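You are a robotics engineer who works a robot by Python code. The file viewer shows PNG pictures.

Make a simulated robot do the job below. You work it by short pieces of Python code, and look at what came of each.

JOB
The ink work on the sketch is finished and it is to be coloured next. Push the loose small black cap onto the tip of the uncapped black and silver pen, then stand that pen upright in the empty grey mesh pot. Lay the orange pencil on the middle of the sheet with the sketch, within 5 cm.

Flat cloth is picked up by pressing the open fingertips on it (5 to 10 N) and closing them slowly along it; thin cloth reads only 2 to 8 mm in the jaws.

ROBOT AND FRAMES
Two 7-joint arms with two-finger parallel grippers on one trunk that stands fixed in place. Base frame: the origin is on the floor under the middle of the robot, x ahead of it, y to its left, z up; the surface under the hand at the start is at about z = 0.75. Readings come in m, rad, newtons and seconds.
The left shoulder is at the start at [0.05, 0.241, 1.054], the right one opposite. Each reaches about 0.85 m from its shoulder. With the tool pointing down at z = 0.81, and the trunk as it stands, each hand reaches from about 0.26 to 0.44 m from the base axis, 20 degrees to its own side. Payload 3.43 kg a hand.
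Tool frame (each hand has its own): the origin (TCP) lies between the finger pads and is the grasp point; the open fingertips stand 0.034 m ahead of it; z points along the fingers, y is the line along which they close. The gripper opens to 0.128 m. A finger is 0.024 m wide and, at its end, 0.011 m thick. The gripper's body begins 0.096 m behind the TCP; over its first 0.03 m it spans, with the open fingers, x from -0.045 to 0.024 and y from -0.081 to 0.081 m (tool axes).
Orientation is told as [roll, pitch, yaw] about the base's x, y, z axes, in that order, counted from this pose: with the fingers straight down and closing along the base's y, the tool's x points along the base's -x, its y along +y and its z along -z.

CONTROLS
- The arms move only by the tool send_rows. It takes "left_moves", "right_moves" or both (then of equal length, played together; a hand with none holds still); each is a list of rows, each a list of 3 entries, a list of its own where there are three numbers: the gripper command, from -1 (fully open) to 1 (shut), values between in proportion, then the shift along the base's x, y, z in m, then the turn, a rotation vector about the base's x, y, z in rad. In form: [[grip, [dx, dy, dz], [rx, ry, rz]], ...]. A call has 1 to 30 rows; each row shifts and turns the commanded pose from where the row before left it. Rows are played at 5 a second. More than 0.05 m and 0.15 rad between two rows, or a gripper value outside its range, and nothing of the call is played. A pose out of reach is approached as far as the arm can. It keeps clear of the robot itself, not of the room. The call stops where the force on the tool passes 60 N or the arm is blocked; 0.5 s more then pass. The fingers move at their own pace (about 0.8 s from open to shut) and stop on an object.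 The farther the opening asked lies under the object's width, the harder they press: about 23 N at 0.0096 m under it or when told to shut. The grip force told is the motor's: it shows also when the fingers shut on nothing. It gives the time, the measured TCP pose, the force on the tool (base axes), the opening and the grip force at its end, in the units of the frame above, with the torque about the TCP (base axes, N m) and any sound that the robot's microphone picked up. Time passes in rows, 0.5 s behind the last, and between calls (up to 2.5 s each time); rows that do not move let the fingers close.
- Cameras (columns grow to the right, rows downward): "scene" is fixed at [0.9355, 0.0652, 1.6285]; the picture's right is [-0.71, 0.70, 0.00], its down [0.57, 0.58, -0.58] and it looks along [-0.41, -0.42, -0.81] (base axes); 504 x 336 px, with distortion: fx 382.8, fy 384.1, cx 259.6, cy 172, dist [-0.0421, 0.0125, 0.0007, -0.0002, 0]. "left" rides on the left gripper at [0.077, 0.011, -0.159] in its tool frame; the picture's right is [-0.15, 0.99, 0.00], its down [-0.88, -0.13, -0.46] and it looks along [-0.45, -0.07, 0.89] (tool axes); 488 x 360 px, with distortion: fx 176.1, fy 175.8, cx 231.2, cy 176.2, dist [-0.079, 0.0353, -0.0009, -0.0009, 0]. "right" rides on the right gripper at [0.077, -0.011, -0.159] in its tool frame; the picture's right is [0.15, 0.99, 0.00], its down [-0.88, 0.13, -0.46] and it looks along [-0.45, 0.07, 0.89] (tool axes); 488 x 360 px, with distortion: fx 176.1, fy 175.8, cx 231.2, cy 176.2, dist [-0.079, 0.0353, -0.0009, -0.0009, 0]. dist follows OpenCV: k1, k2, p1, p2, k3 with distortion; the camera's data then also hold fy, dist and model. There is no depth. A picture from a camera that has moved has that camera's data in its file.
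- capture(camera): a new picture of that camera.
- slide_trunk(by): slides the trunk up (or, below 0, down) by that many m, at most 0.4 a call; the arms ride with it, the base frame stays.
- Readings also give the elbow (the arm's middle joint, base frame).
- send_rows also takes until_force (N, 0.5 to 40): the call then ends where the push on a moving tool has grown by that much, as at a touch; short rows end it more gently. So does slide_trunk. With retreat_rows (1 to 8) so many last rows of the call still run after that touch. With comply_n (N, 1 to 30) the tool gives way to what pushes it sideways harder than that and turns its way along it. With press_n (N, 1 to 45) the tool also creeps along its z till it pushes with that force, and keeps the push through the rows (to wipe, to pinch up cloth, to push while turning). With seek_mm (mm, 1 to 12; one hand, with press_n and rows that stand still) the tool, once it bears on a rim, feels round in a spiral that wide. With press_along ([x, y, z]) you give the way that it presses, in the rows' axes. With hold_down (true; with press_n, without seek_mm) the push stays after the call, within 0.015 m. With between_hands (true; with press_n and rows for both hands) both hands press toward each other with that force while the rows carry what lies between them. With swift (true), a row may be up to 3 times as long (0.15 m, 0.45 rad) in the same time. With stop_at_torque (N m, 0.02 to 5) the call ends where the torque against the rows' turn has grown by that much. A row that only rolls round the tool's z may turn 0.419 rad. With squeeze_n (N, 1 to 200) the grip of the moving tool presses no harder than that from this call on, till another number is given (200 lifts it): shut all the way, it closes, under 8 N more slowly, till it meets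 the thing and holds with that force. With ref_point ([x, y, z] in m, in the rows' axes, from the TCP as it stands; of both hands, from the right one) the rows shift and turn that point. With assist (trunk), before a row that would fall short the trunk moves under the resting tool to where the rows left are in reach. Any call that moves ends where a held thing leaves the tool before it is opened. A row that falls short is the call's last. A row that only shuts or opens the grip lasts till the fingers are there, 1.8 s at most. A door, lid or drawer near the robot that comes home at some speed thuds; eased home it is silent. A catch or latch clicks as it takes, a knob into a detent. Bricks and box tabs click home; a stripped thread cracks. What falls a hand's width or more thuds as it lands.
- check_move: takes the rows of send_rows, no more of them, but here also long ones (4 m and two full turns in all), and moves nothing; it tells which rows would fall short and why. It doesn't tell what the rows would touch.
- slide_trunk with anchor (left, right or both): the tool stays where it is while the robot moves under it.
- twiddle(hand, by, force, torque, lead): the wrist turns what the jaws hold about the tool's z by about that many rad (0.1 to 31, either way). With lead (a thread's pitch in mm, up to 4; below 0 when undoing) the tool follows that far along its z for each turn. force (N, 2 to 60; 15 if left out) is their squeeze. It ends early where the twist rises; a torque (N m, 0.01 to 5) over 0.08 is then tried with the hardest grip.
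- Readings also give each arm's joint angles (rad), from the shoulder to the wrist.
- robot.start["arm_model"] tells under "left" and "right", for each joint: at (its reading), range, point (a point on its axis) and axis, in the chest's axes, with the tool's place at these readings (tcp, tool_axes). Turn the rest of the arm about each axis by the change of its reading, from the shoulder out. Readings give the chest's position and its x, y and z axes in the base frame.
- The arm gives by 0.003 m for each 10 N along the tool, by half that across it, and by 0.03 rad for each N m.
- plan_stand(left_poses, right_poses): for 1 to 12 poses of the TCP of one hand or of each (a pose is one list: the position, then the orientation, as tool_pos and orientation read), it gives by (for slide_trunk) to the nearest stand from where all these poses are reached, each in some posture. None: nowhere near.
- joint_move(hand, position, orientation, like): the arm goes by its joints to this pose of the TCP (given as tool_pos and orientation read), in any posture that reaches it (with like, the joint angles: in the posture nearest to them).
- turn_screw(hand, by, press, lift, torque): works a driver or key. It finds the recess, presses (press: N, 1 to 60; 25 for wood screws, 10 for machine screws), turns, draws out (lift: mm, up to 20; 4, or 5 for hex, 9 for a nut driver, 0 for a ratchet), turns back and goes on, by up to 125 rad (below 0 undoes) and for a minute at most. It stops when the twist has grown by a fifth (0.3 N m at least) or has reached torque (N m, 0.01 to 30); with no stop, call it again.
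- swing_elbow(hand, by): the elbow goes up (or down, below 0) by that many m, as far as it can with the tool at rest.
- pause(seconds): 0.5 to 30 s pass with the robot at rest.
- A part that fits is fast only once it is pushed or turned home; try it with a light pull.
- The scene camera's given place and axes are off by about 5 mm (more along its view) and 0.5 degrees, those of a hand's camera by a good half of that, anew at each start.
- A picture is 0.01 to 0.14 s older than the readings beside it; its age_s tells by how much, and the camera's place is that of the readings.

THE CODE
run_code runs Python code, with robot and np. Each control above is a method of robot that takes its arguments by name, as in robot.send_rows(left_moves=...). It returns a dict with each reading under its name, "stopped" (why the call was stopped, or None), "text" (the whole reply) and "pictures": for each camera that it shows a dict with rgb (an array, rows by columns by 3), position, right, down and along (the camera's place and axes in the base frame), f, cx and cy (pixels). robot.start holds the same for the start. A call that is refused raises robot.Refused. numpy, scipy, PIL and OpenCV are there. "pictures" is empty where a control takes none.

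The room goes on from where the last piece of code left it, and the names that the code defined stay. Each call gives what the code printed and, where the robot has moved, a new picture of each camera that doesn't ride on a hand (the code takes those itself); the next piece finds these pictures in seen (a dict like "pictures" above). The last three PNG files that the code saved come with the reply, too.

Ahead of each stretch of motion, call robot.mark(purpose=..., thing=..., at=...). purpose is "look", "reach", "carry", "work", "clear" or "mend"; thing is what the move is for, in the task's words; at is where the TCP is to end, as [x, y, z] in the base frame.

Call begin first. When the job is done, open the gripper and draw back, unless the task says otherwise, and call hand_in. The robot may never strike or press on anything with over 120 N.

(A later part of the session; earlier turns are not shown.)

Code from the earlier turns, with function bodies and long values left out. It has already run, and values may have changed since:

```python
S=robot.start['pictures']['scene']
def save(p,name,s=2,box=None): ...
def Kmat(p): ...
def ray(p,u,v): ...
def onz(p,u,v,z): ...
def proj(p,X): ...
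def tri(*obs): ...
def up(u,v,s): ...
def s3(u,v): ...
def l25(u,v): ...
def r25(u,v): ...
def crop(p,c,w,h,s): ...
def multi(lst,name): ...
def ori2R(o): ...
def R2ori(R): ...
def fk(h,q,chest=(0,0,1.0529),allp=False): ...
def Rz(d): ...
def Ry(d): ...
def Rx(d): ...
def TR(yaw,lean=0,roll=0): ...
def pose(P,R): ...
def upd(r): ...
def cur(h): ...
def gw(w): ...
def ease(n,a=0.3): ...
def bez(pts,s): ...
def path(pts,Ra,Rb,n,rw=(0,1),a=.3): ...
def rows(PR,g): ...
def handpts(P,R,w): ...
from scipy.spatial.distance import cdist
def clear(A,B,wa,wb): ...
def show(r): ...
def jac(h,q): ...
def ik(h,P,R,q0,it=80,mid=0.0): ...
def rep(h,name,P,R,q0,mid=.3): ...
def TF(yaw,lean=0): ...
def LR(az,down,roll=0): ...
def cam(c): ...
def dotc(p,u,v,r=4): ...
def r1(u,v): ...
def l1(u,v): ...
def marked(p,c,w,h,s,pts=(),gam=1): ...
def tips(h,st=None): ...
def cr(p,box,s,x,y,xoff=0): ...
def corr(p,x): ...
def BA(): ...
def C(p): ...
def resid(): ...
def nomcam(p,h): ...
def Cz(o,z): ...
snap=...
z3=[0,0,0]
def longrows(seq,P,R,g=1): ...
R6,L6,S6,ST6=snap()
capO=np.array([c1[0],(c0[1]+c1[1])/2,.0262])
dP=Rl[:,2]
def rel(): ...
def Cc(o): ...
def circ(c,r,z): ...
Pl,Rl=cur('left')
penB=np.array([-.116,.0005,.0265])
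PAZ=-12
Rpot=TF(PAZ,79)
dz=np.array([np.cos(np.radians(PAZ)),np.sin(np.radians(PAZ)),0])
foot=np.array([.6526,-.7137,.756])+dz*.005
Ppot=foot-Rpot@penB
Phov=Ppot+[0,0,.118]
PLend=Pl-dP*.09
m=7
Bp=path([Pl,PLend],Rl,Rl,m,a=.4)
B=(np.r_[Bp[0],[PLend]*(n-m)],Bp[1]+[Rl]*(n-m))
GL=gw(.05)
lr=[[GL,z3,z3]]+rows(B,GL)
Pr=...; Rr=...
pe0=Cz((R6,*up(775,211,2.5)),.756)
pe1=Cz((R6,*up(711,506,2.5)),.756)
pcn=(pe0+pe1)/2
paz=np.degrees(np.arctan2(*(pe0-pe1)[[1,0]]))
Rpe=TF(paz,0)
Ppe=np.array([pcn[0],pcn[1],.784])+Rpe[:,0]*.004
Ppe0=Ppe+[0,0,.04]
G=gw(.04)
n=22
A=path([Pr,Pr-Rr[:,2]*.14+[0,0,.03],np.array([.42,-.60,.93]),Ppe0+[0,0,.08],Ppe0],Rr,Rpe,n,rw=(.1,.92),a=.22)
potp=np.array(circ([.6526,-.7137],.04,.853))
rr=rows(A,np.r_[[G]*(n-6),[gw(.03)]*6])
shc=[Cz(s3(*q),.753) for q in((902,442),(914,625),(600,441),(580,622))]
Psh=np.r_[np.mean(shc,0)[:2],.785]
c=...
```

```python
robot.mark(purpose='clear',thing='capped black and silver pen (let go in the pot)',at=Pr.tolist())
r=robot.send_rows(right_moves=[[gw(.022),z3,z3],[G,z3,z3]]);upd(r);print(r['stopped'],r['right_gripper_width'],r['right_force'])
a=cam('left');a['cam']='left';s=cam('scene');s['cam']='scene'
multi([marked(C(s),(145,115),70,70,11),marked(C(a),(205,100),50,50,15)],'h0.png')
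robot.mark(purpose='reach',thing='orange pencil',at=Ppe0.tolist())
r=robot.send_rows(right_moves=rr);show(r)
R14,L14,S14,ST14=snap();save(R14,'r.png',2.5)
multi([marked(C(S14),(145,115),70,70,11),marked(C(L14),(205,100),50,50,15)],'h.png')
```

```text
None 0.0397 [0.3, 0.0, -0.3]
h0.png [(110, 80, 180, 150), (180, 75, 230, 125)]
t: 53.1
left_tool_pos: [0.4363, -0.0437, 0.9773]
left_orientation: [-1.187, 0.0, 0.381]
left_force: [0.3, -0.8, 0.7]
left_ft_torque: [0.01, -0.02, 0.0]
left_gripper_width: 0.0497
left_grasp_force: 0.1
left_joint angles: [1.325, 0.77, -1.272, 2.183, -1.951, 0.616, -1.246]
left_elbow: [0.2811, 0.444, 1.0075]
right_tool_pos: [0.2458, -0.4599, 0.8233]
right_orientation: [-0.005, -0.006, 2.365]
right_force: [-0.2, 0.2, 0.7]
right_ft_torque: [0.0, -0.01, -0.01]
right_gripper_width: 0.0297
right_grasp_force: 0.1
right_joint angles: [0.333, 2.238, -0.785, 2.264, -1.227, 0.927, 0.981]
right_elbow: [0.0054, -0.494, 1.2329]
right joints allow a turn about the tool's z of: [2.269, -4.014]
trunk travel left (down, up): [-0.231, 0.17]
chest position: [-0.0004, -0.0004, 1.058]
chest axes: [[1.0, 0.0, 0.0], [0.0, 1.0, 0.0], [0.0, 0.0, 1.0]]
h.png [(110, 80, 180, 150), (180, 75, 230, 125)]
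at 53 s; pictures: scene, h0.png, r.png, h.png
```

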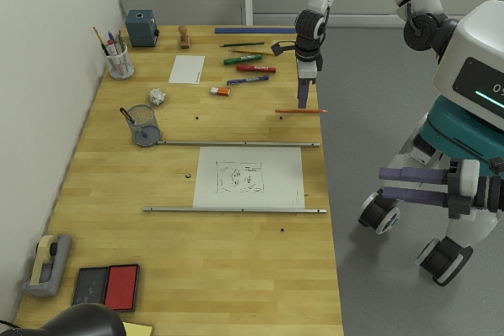

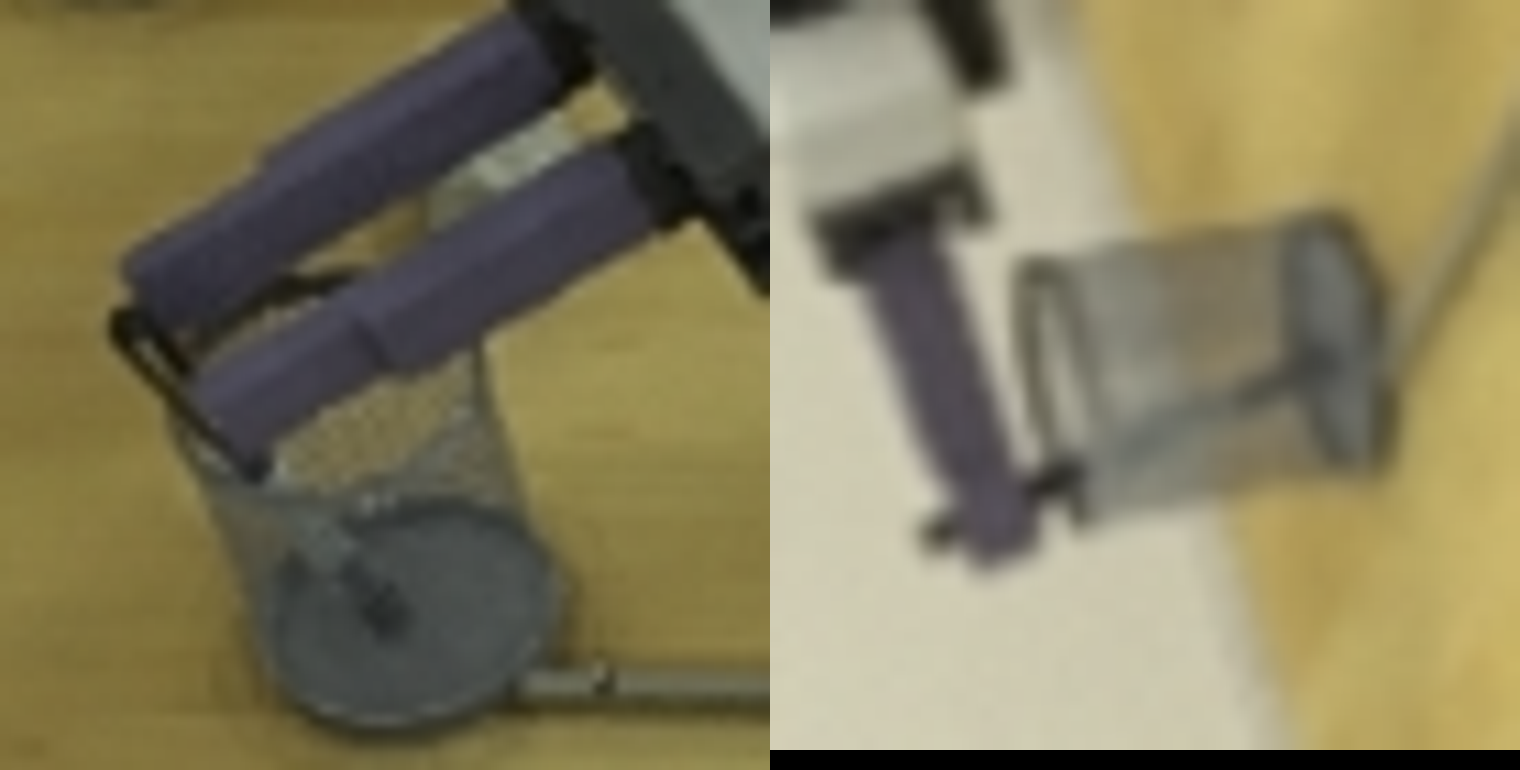

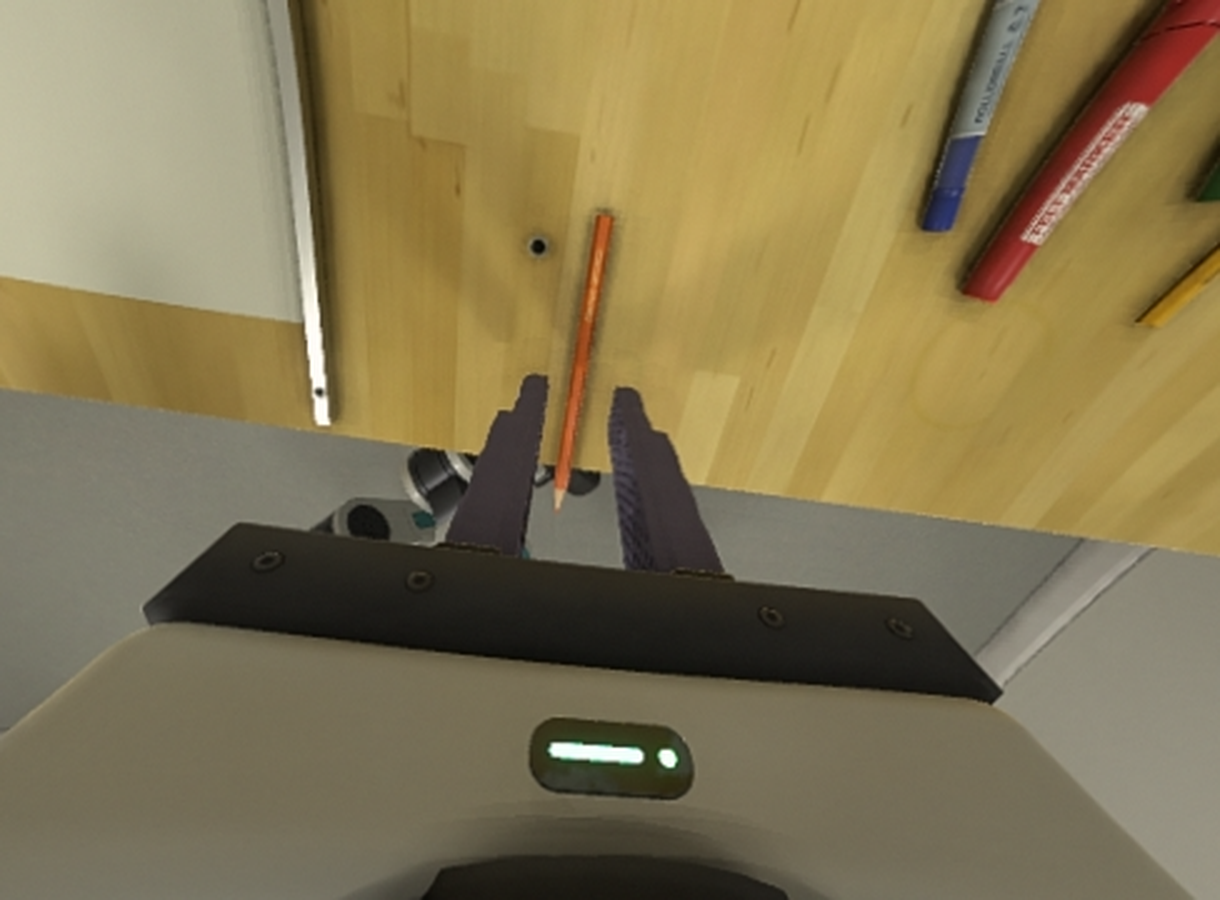

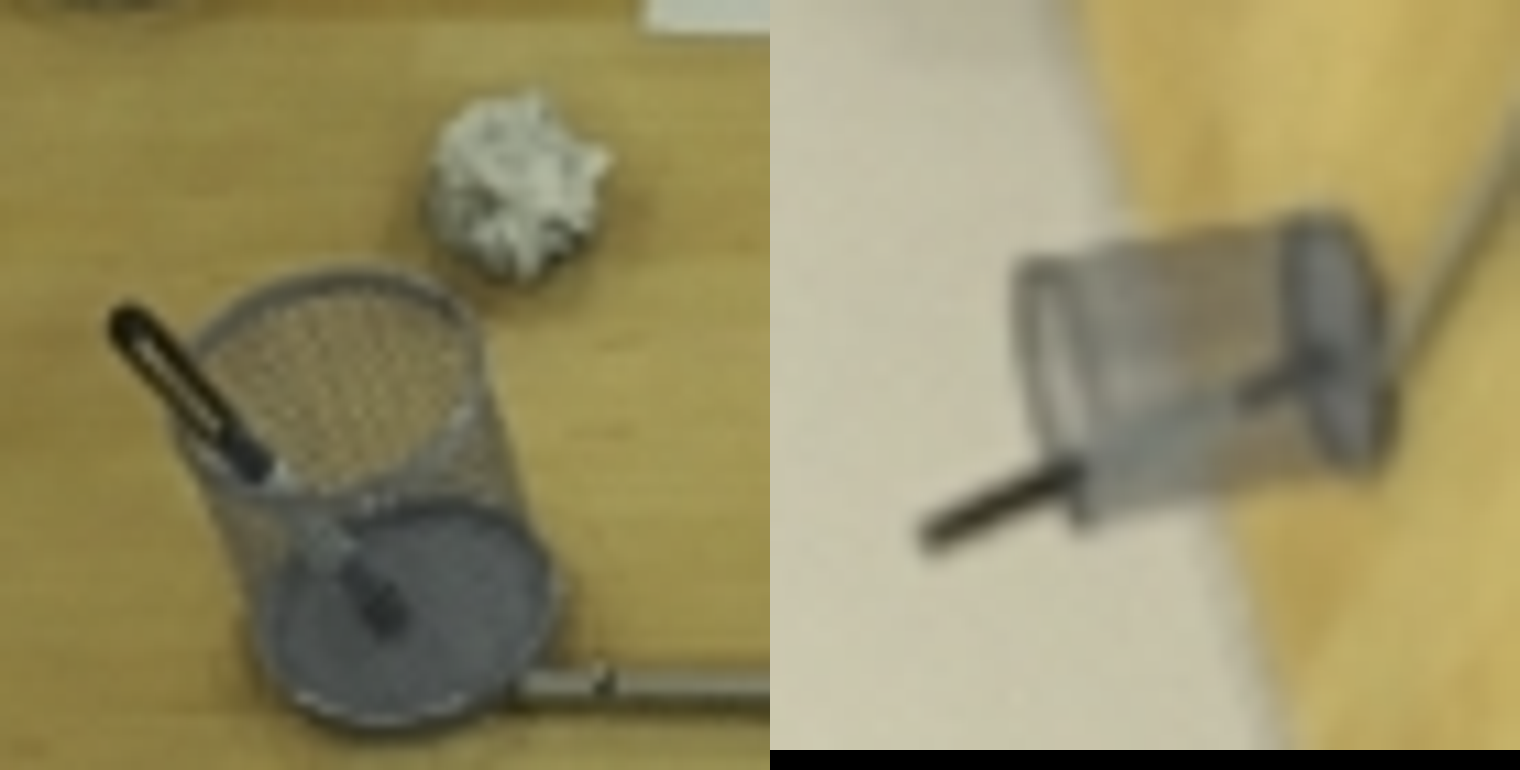

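```python
top=tri(Cc(cr(S14,(110,80),11,124,318)),Cc(cr(L14,(180,75),15,924,540,770)))[0];ft=tri(Cc(cr(S14,(110,80),11,390,625)),Cc(cr(L14,(180,75),15,1330,360,770)))[0]
print(top,ft,np.linalg.norm(top-ft),'tilt',np.degrees(np.arccos((top-ft)[2]/np.linalg.norm(top-ft))))
Pr,Rr=cur('right')
pe0=Cz((R14,*up(605,213,2.5)),.756);pe1=Cz((R14,*up(558,511,2.5)),.756);print(pe0,pe1,Rr.T@(pe0-Pr),Rr.T@(pe1-Pr))
pcn=(pe0+pe1)/2;Pt=np.array([pcn[0],pcn[1],.787])+Rpe[:,0]*.003
G=gw(.026);A=path([Pr,Pt],Rr,Rpe,5,a=.4);rr=rows(A,G)
c=robot.check_move(right_moves=rr+longrows([(Pt-[0,0,.004],Rpe),(Pt+[0,0,.05],Rpe),(Psh+[0,0,.05],Rpe),(Psh,Rpe),(Psh+[0,0,.12],Rpe)],Pt,Rpe))['text'];print(c)
robot.mark(purpose='reach',thing='orange pencil',at=[float(Pt[0]),float(Pt[1]),.784])
r=robot.send_rows(right_moves=rr);upd(r);print(r['stopped'],r['right_tool_pos'],r['right_orientation'],r['right_force'])
if r['stopped'] is None:
    r=robot.send_rows(right_moves=[[G,[0,0,-.0012],z3]]*7,until_force=2.5);upd(r);print(r['stopped'],r['right_tool_pos'],r['right_force'])
if r['stopped']:
    r=robot.send_rows(right_moves=[[gw(.016),[0,0,.0002],z3],[1,z3,z3],[1,z3,z3]]);show(r)
R15,L15,S15,ST15=snap();save(R15,'r.png',2.5)
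```

```text
[ 0.693  -0.7197  0.8971] [ 0.6588 -0.7132  0.762 ] 0.1394941514859461 tilt 14.438588499360934
[ 0.3044 -0.5177  0.756 ] [ 0.1838 -0.3986  0.756 ] [0.0827 0.0005 0.0668] [-0.0868  0.0001  0.0678]
every row is in reach
None [0.246, -0.4589, 0.786] [0.002, -0.001, 2.364] [0.0, 0.5, 0.3]
stopped in row 4 (right hand): the force on the tool changed by as much as was asked; the commanded pose now lies on the row's line, as far along as the tool got [0.2457, -0.4588, 0.7839] [-1.2, -0.1, 0.3]
t: 57.1
left_tool_pos: [0.4363, -0.0437, 0.9773]
left_orientation: [-1.187, 0.0, 0.381]
left_force: [0.8, -0.1, 0.5]
left_mean force: [-0.32, -0.07, 0.3]
left_ft_torque: [0.01, -0.01, 0.0]
left_gripper_width: 0.0497
left_grasp_force: 0.0
left_joint angles: [1.325, 0.77, -1.272, 2.183, -1.951, 0.616, -1.246]
left_elbow: [0.2811, 0.444, 1.0075]
right_tool_pos: [0.246, -0.4592, 0.7839]
right_orientation: [0.002, 0.0, 2.357]
right_force: [1.3, -0.2, 0.1]
right_mean force: [-0.02, -0.24, 0.32]
right_ft_torque: [-0.02, 0.03, 0.01]
right_gripper_width: 0.0071
right_grasp_force: 22.9
right_joint angles: [0.237, 2.161, -0.806, 2.262, -1.372, 0.841, 1.089]
right_elbow: [0.0258, -0.5083, 1.2169]
right joints allow a turn about the tool's z of: [2.443, -4.014]
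trunk travel left (down, up): [-0.23, 0.171]
chest position: [-0.0004, -0.0004, 1.058]
chest axes: [[1.0, 0.0, 0.0], [0.0, 1.0, 0.0], [0.0, 0.0, 1.0]]
at 57 s; pictures: scene, r.png
```

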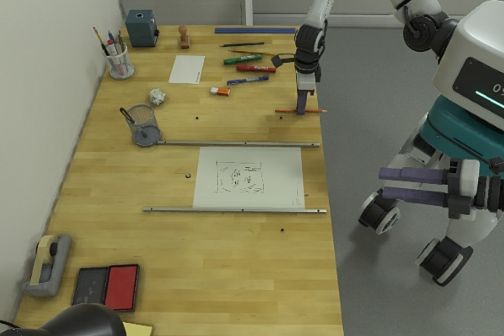

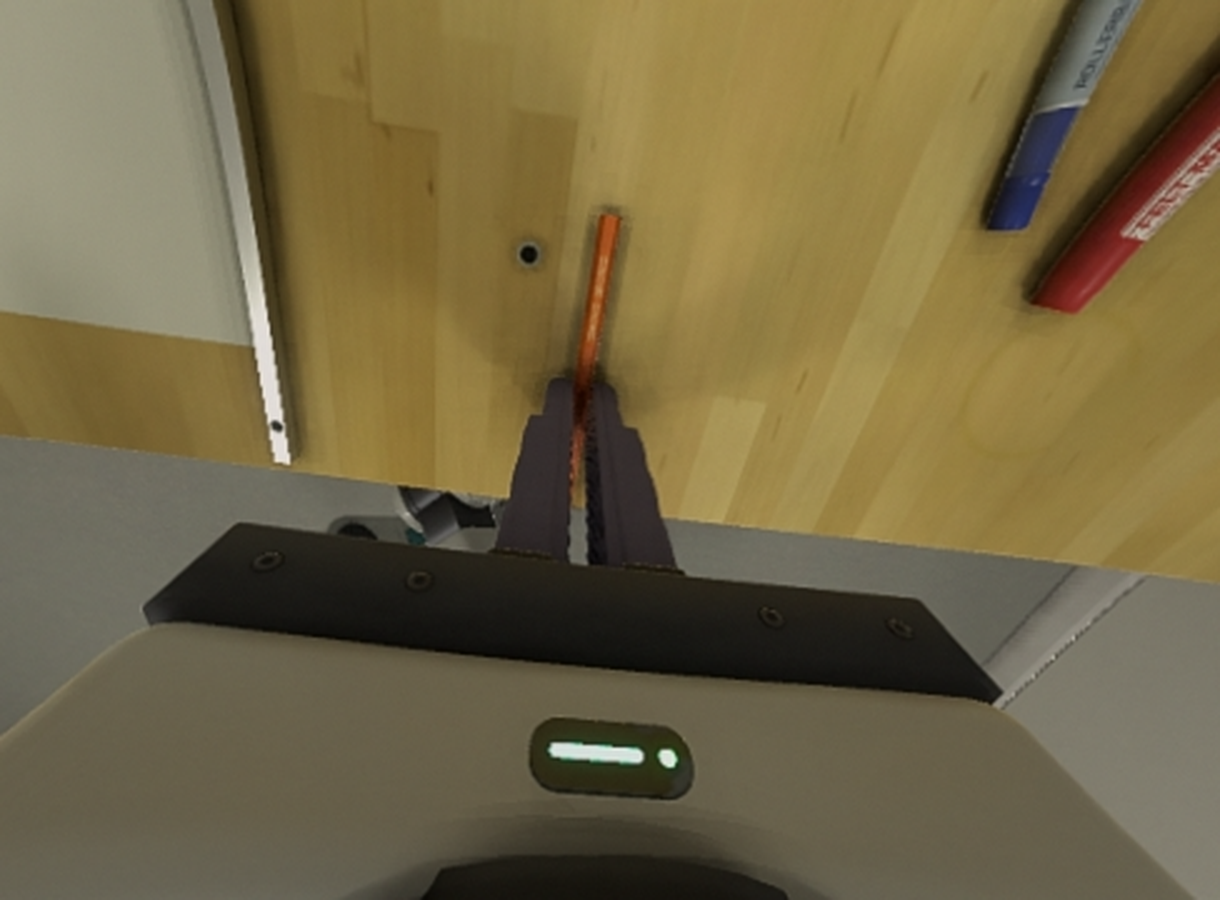

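```python
Pr,Rr=cur('right');Pt=np.array([Psh[0],Psh[1],.789])+Rpe[:,0]*.003
A=path([Pr,Pr+[0,0,.085],Pt+[0,0,.085],Pt],Rr,Rpe,16,a=.3);rr=rows(A,1)
c=robot.check_move(right_moves=rr+[[1,[0,0,-.006],z3],[1,[0,0,.13],z3]])['text'];print(c)
if c.startswith('every row'):
    robot.mark(purpose='carry',thing='orange pencil (to the middle of the sketch sheet)',at=[float(Pt[0]),float(Pt[1]),.7845])
    r=robot.send_rows(right_moves=rr);upd(r);print(r['stopped'],r['right_tool_pos'],r['right_orientation'],r['right_force'],r['right_gripper_width'])
    if r['stopped'] is None:
        r=robot.send_rows(right_moves=[[1,[0,0,-.0012],z3]]*8,until_force=2);show(r)
    R16,L16,S16,ST16=snap();save(R16,'r.png',2.5)
```

```text
every row is in reach
None [0.5339, -0.3939, 0.7898] [0.002, 0.004, 2.365] [0.0, 0.1, 0.4] 0.0071
t: 62.4
left_tool_pos: [0.4363, -0.0437, 0.9773]
left_orientation: [-1.187, 0.0, 0.381]
left_force: [0.1, -0.9, 0.9]
left_ft_torque: [-0.01, 0.02, -0.01]
left_gripper_width: 0.0497
left_grasp_force: 0.0
left_joint angles: [1.325, 0.77, -1.272, 2.183, -1.951, 0.616, -1.246]
left_elbow: [0.2811, 0.444, 1.0075]
right_tool_pos: [0.5351, -0.3938, 0.7857]
right_orientation: [0.002, 0.004, 2.365]
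right_force: [0.0, 1.0, 0.1]
right_ft_torque: [0.02, 0.0, 0.03]
right_gripper_width: 0.0071
right_grasp_force: 22.6
right_joint angles: [-1.059, 2.454, 0.478, 1.3, -0.909, 1.037, 0.981]
right_elbow: [0.2708, -0.4302, 1.1641]
right joints allow a turn about the tool's z of: [2.094, -4.014]
trunk travel left (down, up): [-0.23, 0.171]
chest position: [-0.0004, -0.0004, 1.058]
chest axes: [[1.0, 0.0, 0.0], [0.0, 1.0, 0.0], [0.0, 0.0, 1.0]]
stopped in row 6 (right hand): the force on the tool changed by as much as was asked; the commanded pose now lies on the row's line, as far along as the tool got
at 62 s; pictures: scene, r.png
```

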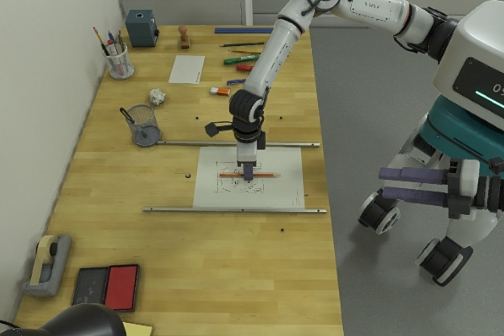

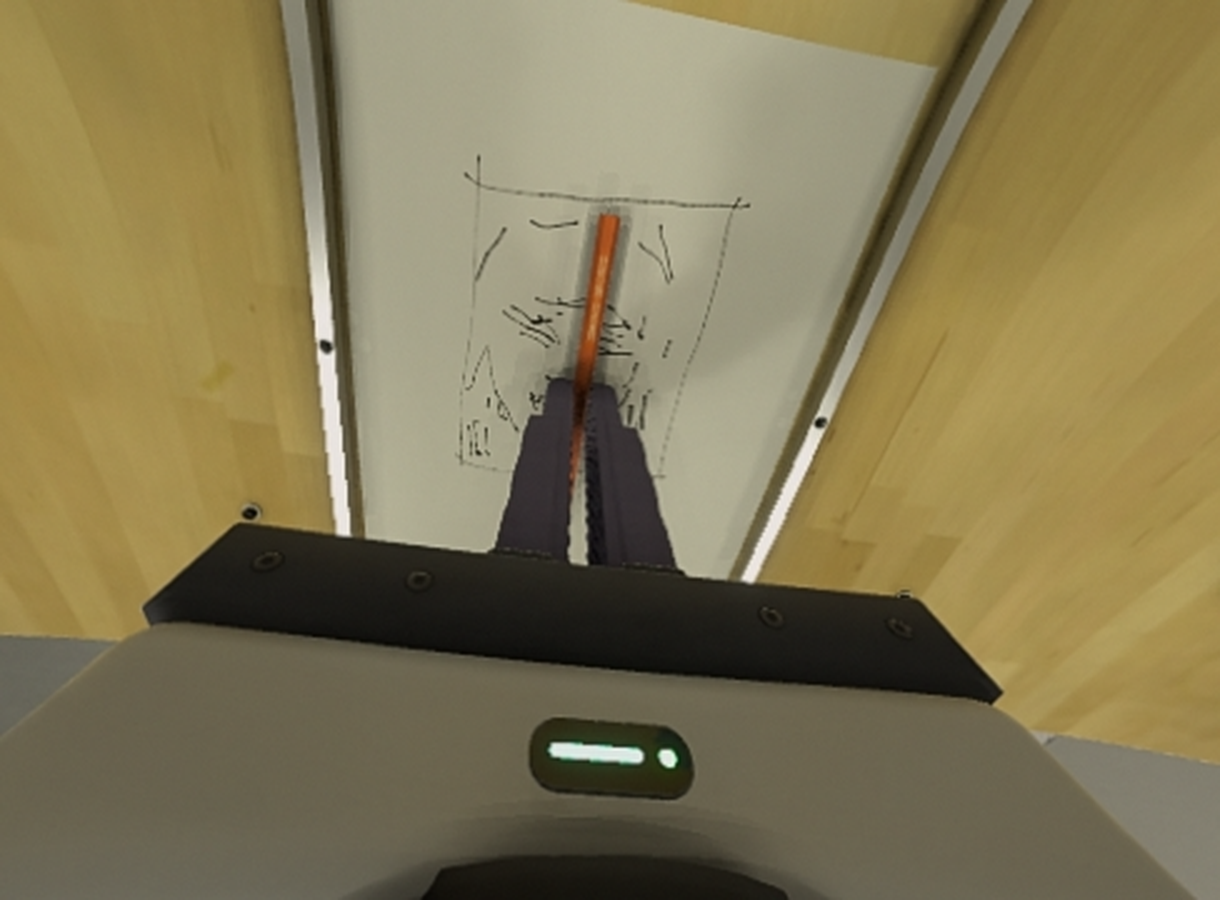

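```python
Pr,Rr=cur('right');Pe=Pr+[-.08,-.03,.16]
n=9;A=path([Pr,Pr+[0,0,.09],Pe],Rr,Rr,n,a=.35)
rr=[[gw(.014),[0,0,.0005],z3],[gw(.026),z3,z3]]+rows(A,np.r_[gw(.026),gw(.026),np.linspace(.4,-1,n-2)])
c=robot.check_move(right_moves=rr)['text'];print(c)
if c.startswith('every row'):
    robot.mark(purpose='clear',thing='orange pencil',at=Pe.tolist())
    r=robot.send_rows(right_moves=rr);show(r)
    R17,L17,S17,ST17=snap();save(S17,'scene.png',3);save(R17,'r.png',2.5)
    d=np.abs(S17['rgb'].astype(float)-S['rgb'].astype(float)).max(2);save(np.clip(d*3,0,255),'diff.png',2.5)
```

```text
every row is in reach
t: 70.2
left_tool_pos: [0.4363, -0.0437, 0.9773]
left_orientation: [-1.187, 0.0, 0.381]
left_force: [0.0, -0.4, -0.5]
left_ft_torque: [0.04, -0.04, 0.02]
left_gripper_width: 0.0497
left_grasp_force: 0.0
left_joint angles: [1.325, 0.77, -1.271, 2.183, -1.95, 0.616, -1.246]
left_elbow: [0.2811, 0.444, 1.0075]
right_tool_pos: [0.4553, -0.4238, 0.9458]
right_orientation: [-0.001, 0.006, 2.366]
right_force: [0.3, 0.8, -0.8]
right_ft_torque: [-0.01, -0.03, 0.04]
right_gripper_width: 0.1282
right_grasp_force: 0.0
right_joint angles: [-0.49, 2.269, 0.358, 1.567, -0.958, 1.365, 1.007]
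right_elbow: [0.1622, -0.4735, 1.2303]
right joints allow a turn about the tool's z of: [2.094, -4.014]
trunk travel left (down, up): [-0.23, 0.171]
chest position: [-0.0004, -0.0004, 1.0579]
chest axes: [[1.0, 0.0, 0.0], [0.0, 1.0, 0.0], [0.0, 0.0, 1.0]]
at 70 s; pictures: scene, scene.png, r.png, diff.png
```

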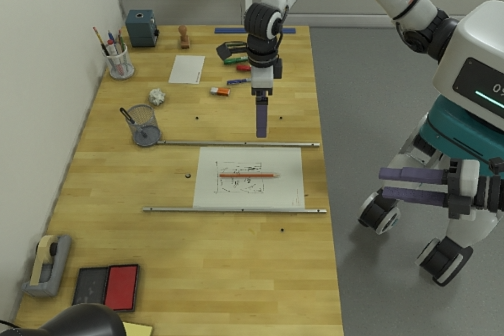

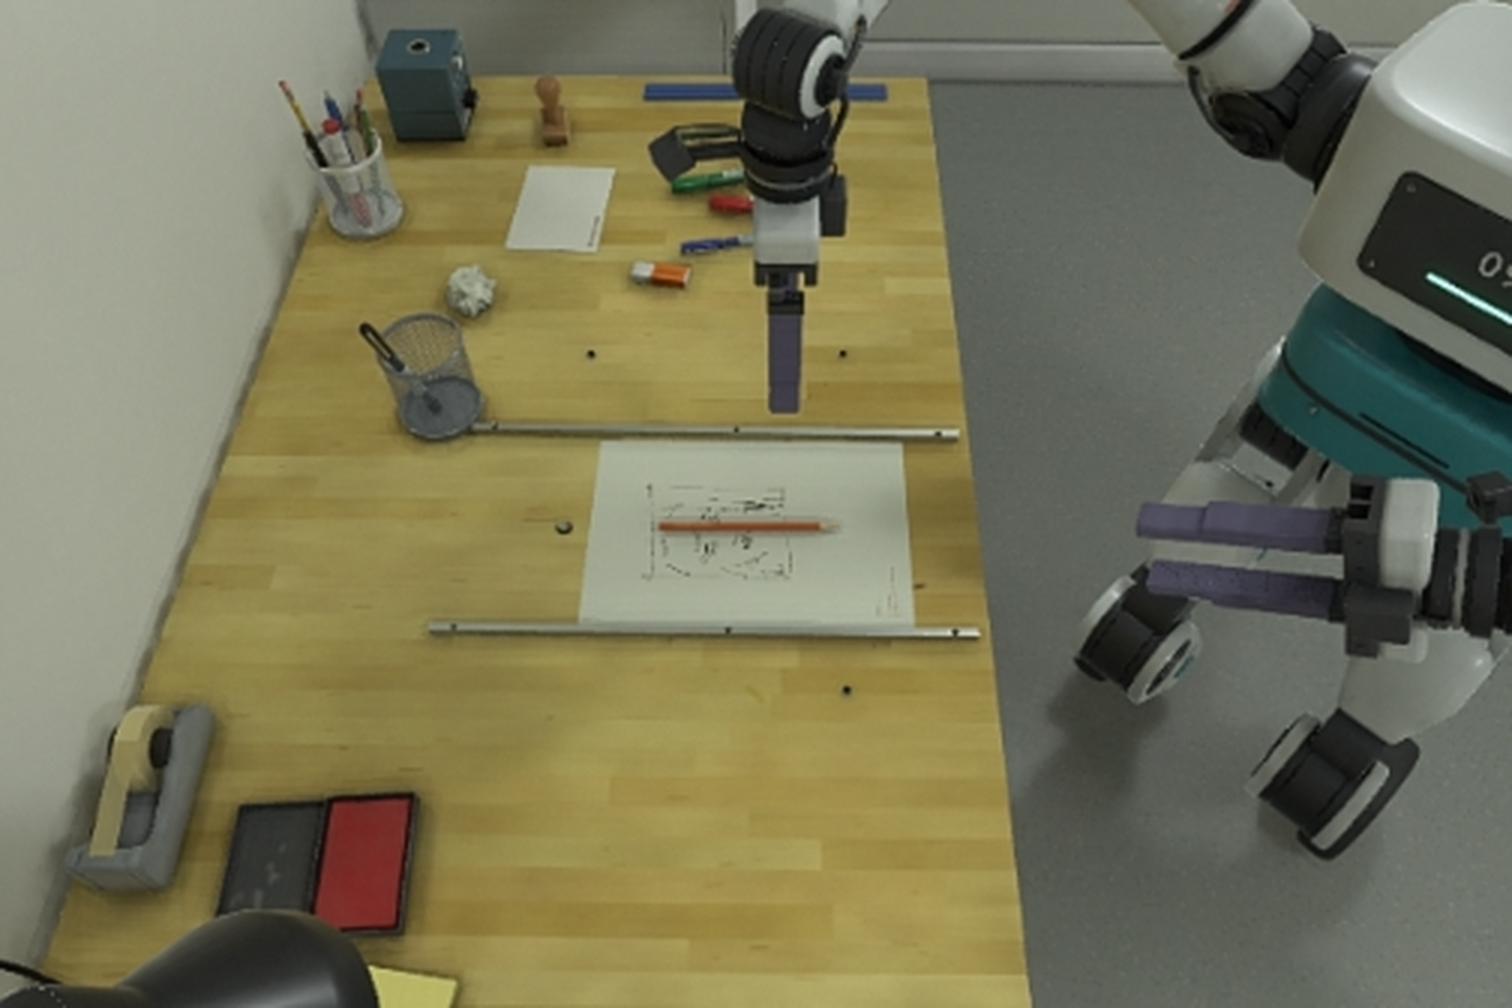

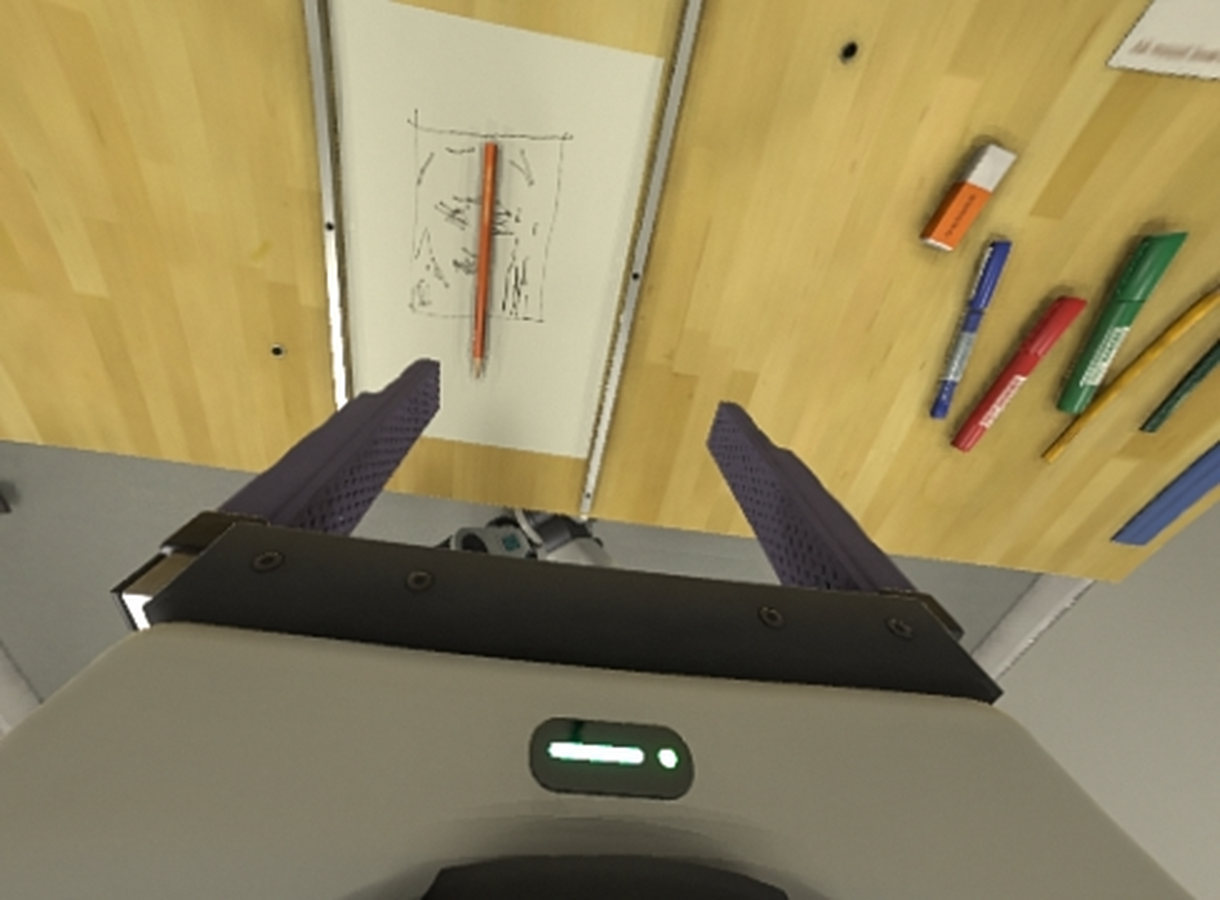

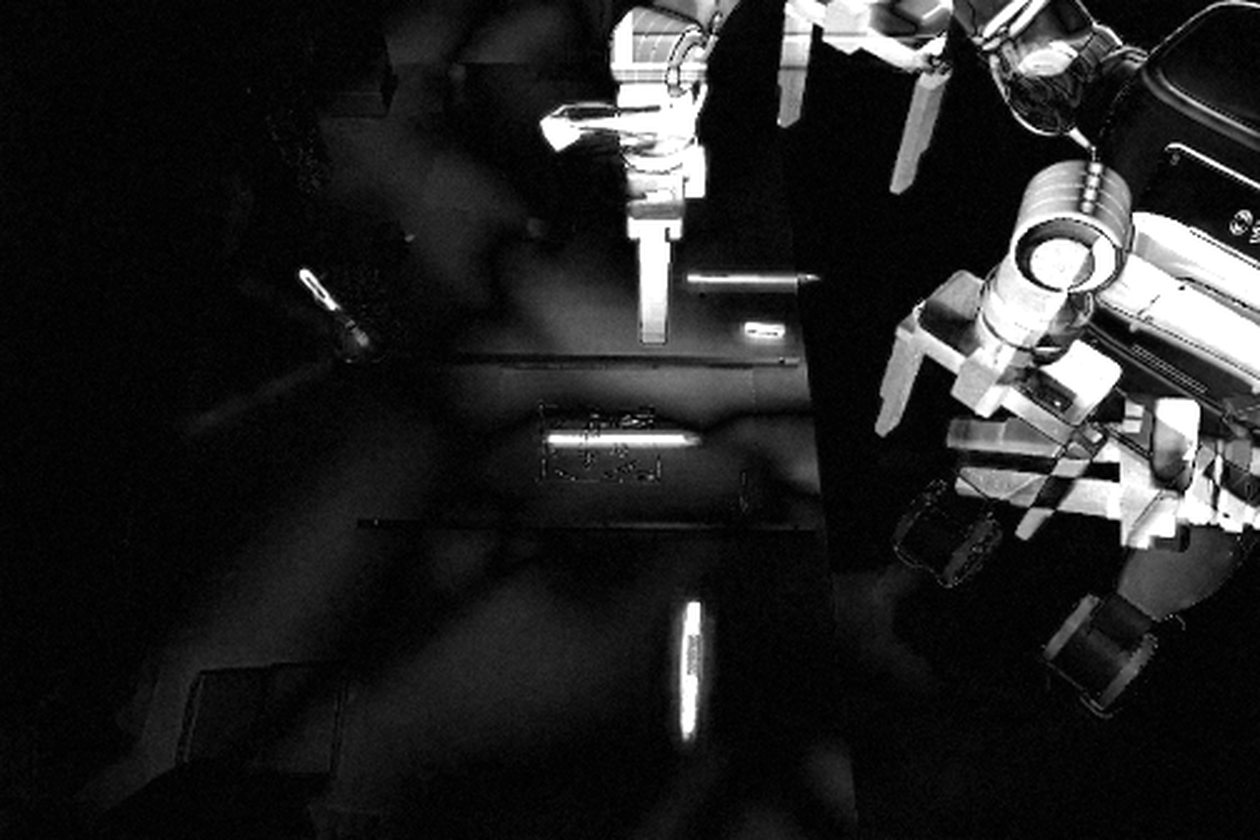

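```python
m1=(Cz((S17,*up(658,526,3)),.757)+Cz((S17,*up(842,526,3)),.757))/2
m2=(Cz((R17,*up(491,143,2.5)),.757)+Cz((R17,*up(478,378,2.5)),.757))/2
print(m1,m2,Psh,np.linalg.norm((m1-Psh)[:2]),np.linalg.norm((m2-Psh)[:2]))
multi([marked(S14,(140,122),50,50,12),marked(S17,(140,122),50,50,12)],'h.png')
```

```text
[ 0.5326 -0.391   0.757 ] [ 0.5321 -0.3925  0.757 ] [ 0.5326 -0.3927  0.785 ] 0.001697725018990891 0.0004962766092569899
h.png [(115, 97, 165, 147), (115, 97, 165, 147)]
at 70 s; pictures: h.png
```

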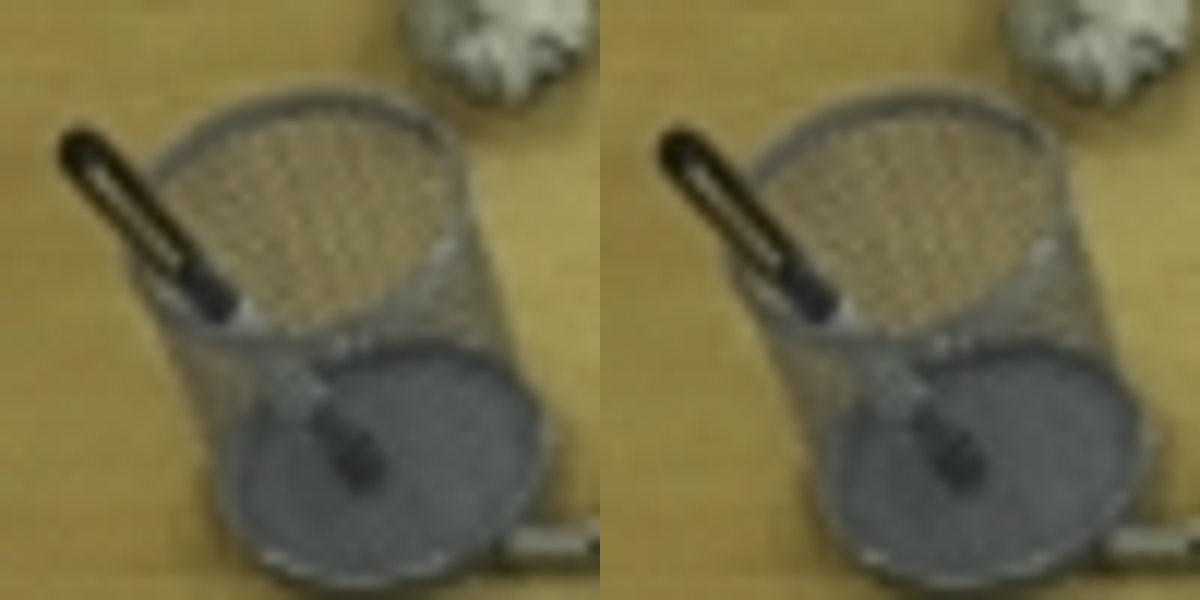

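Request:
hand_in()

```text
Handed in.
```

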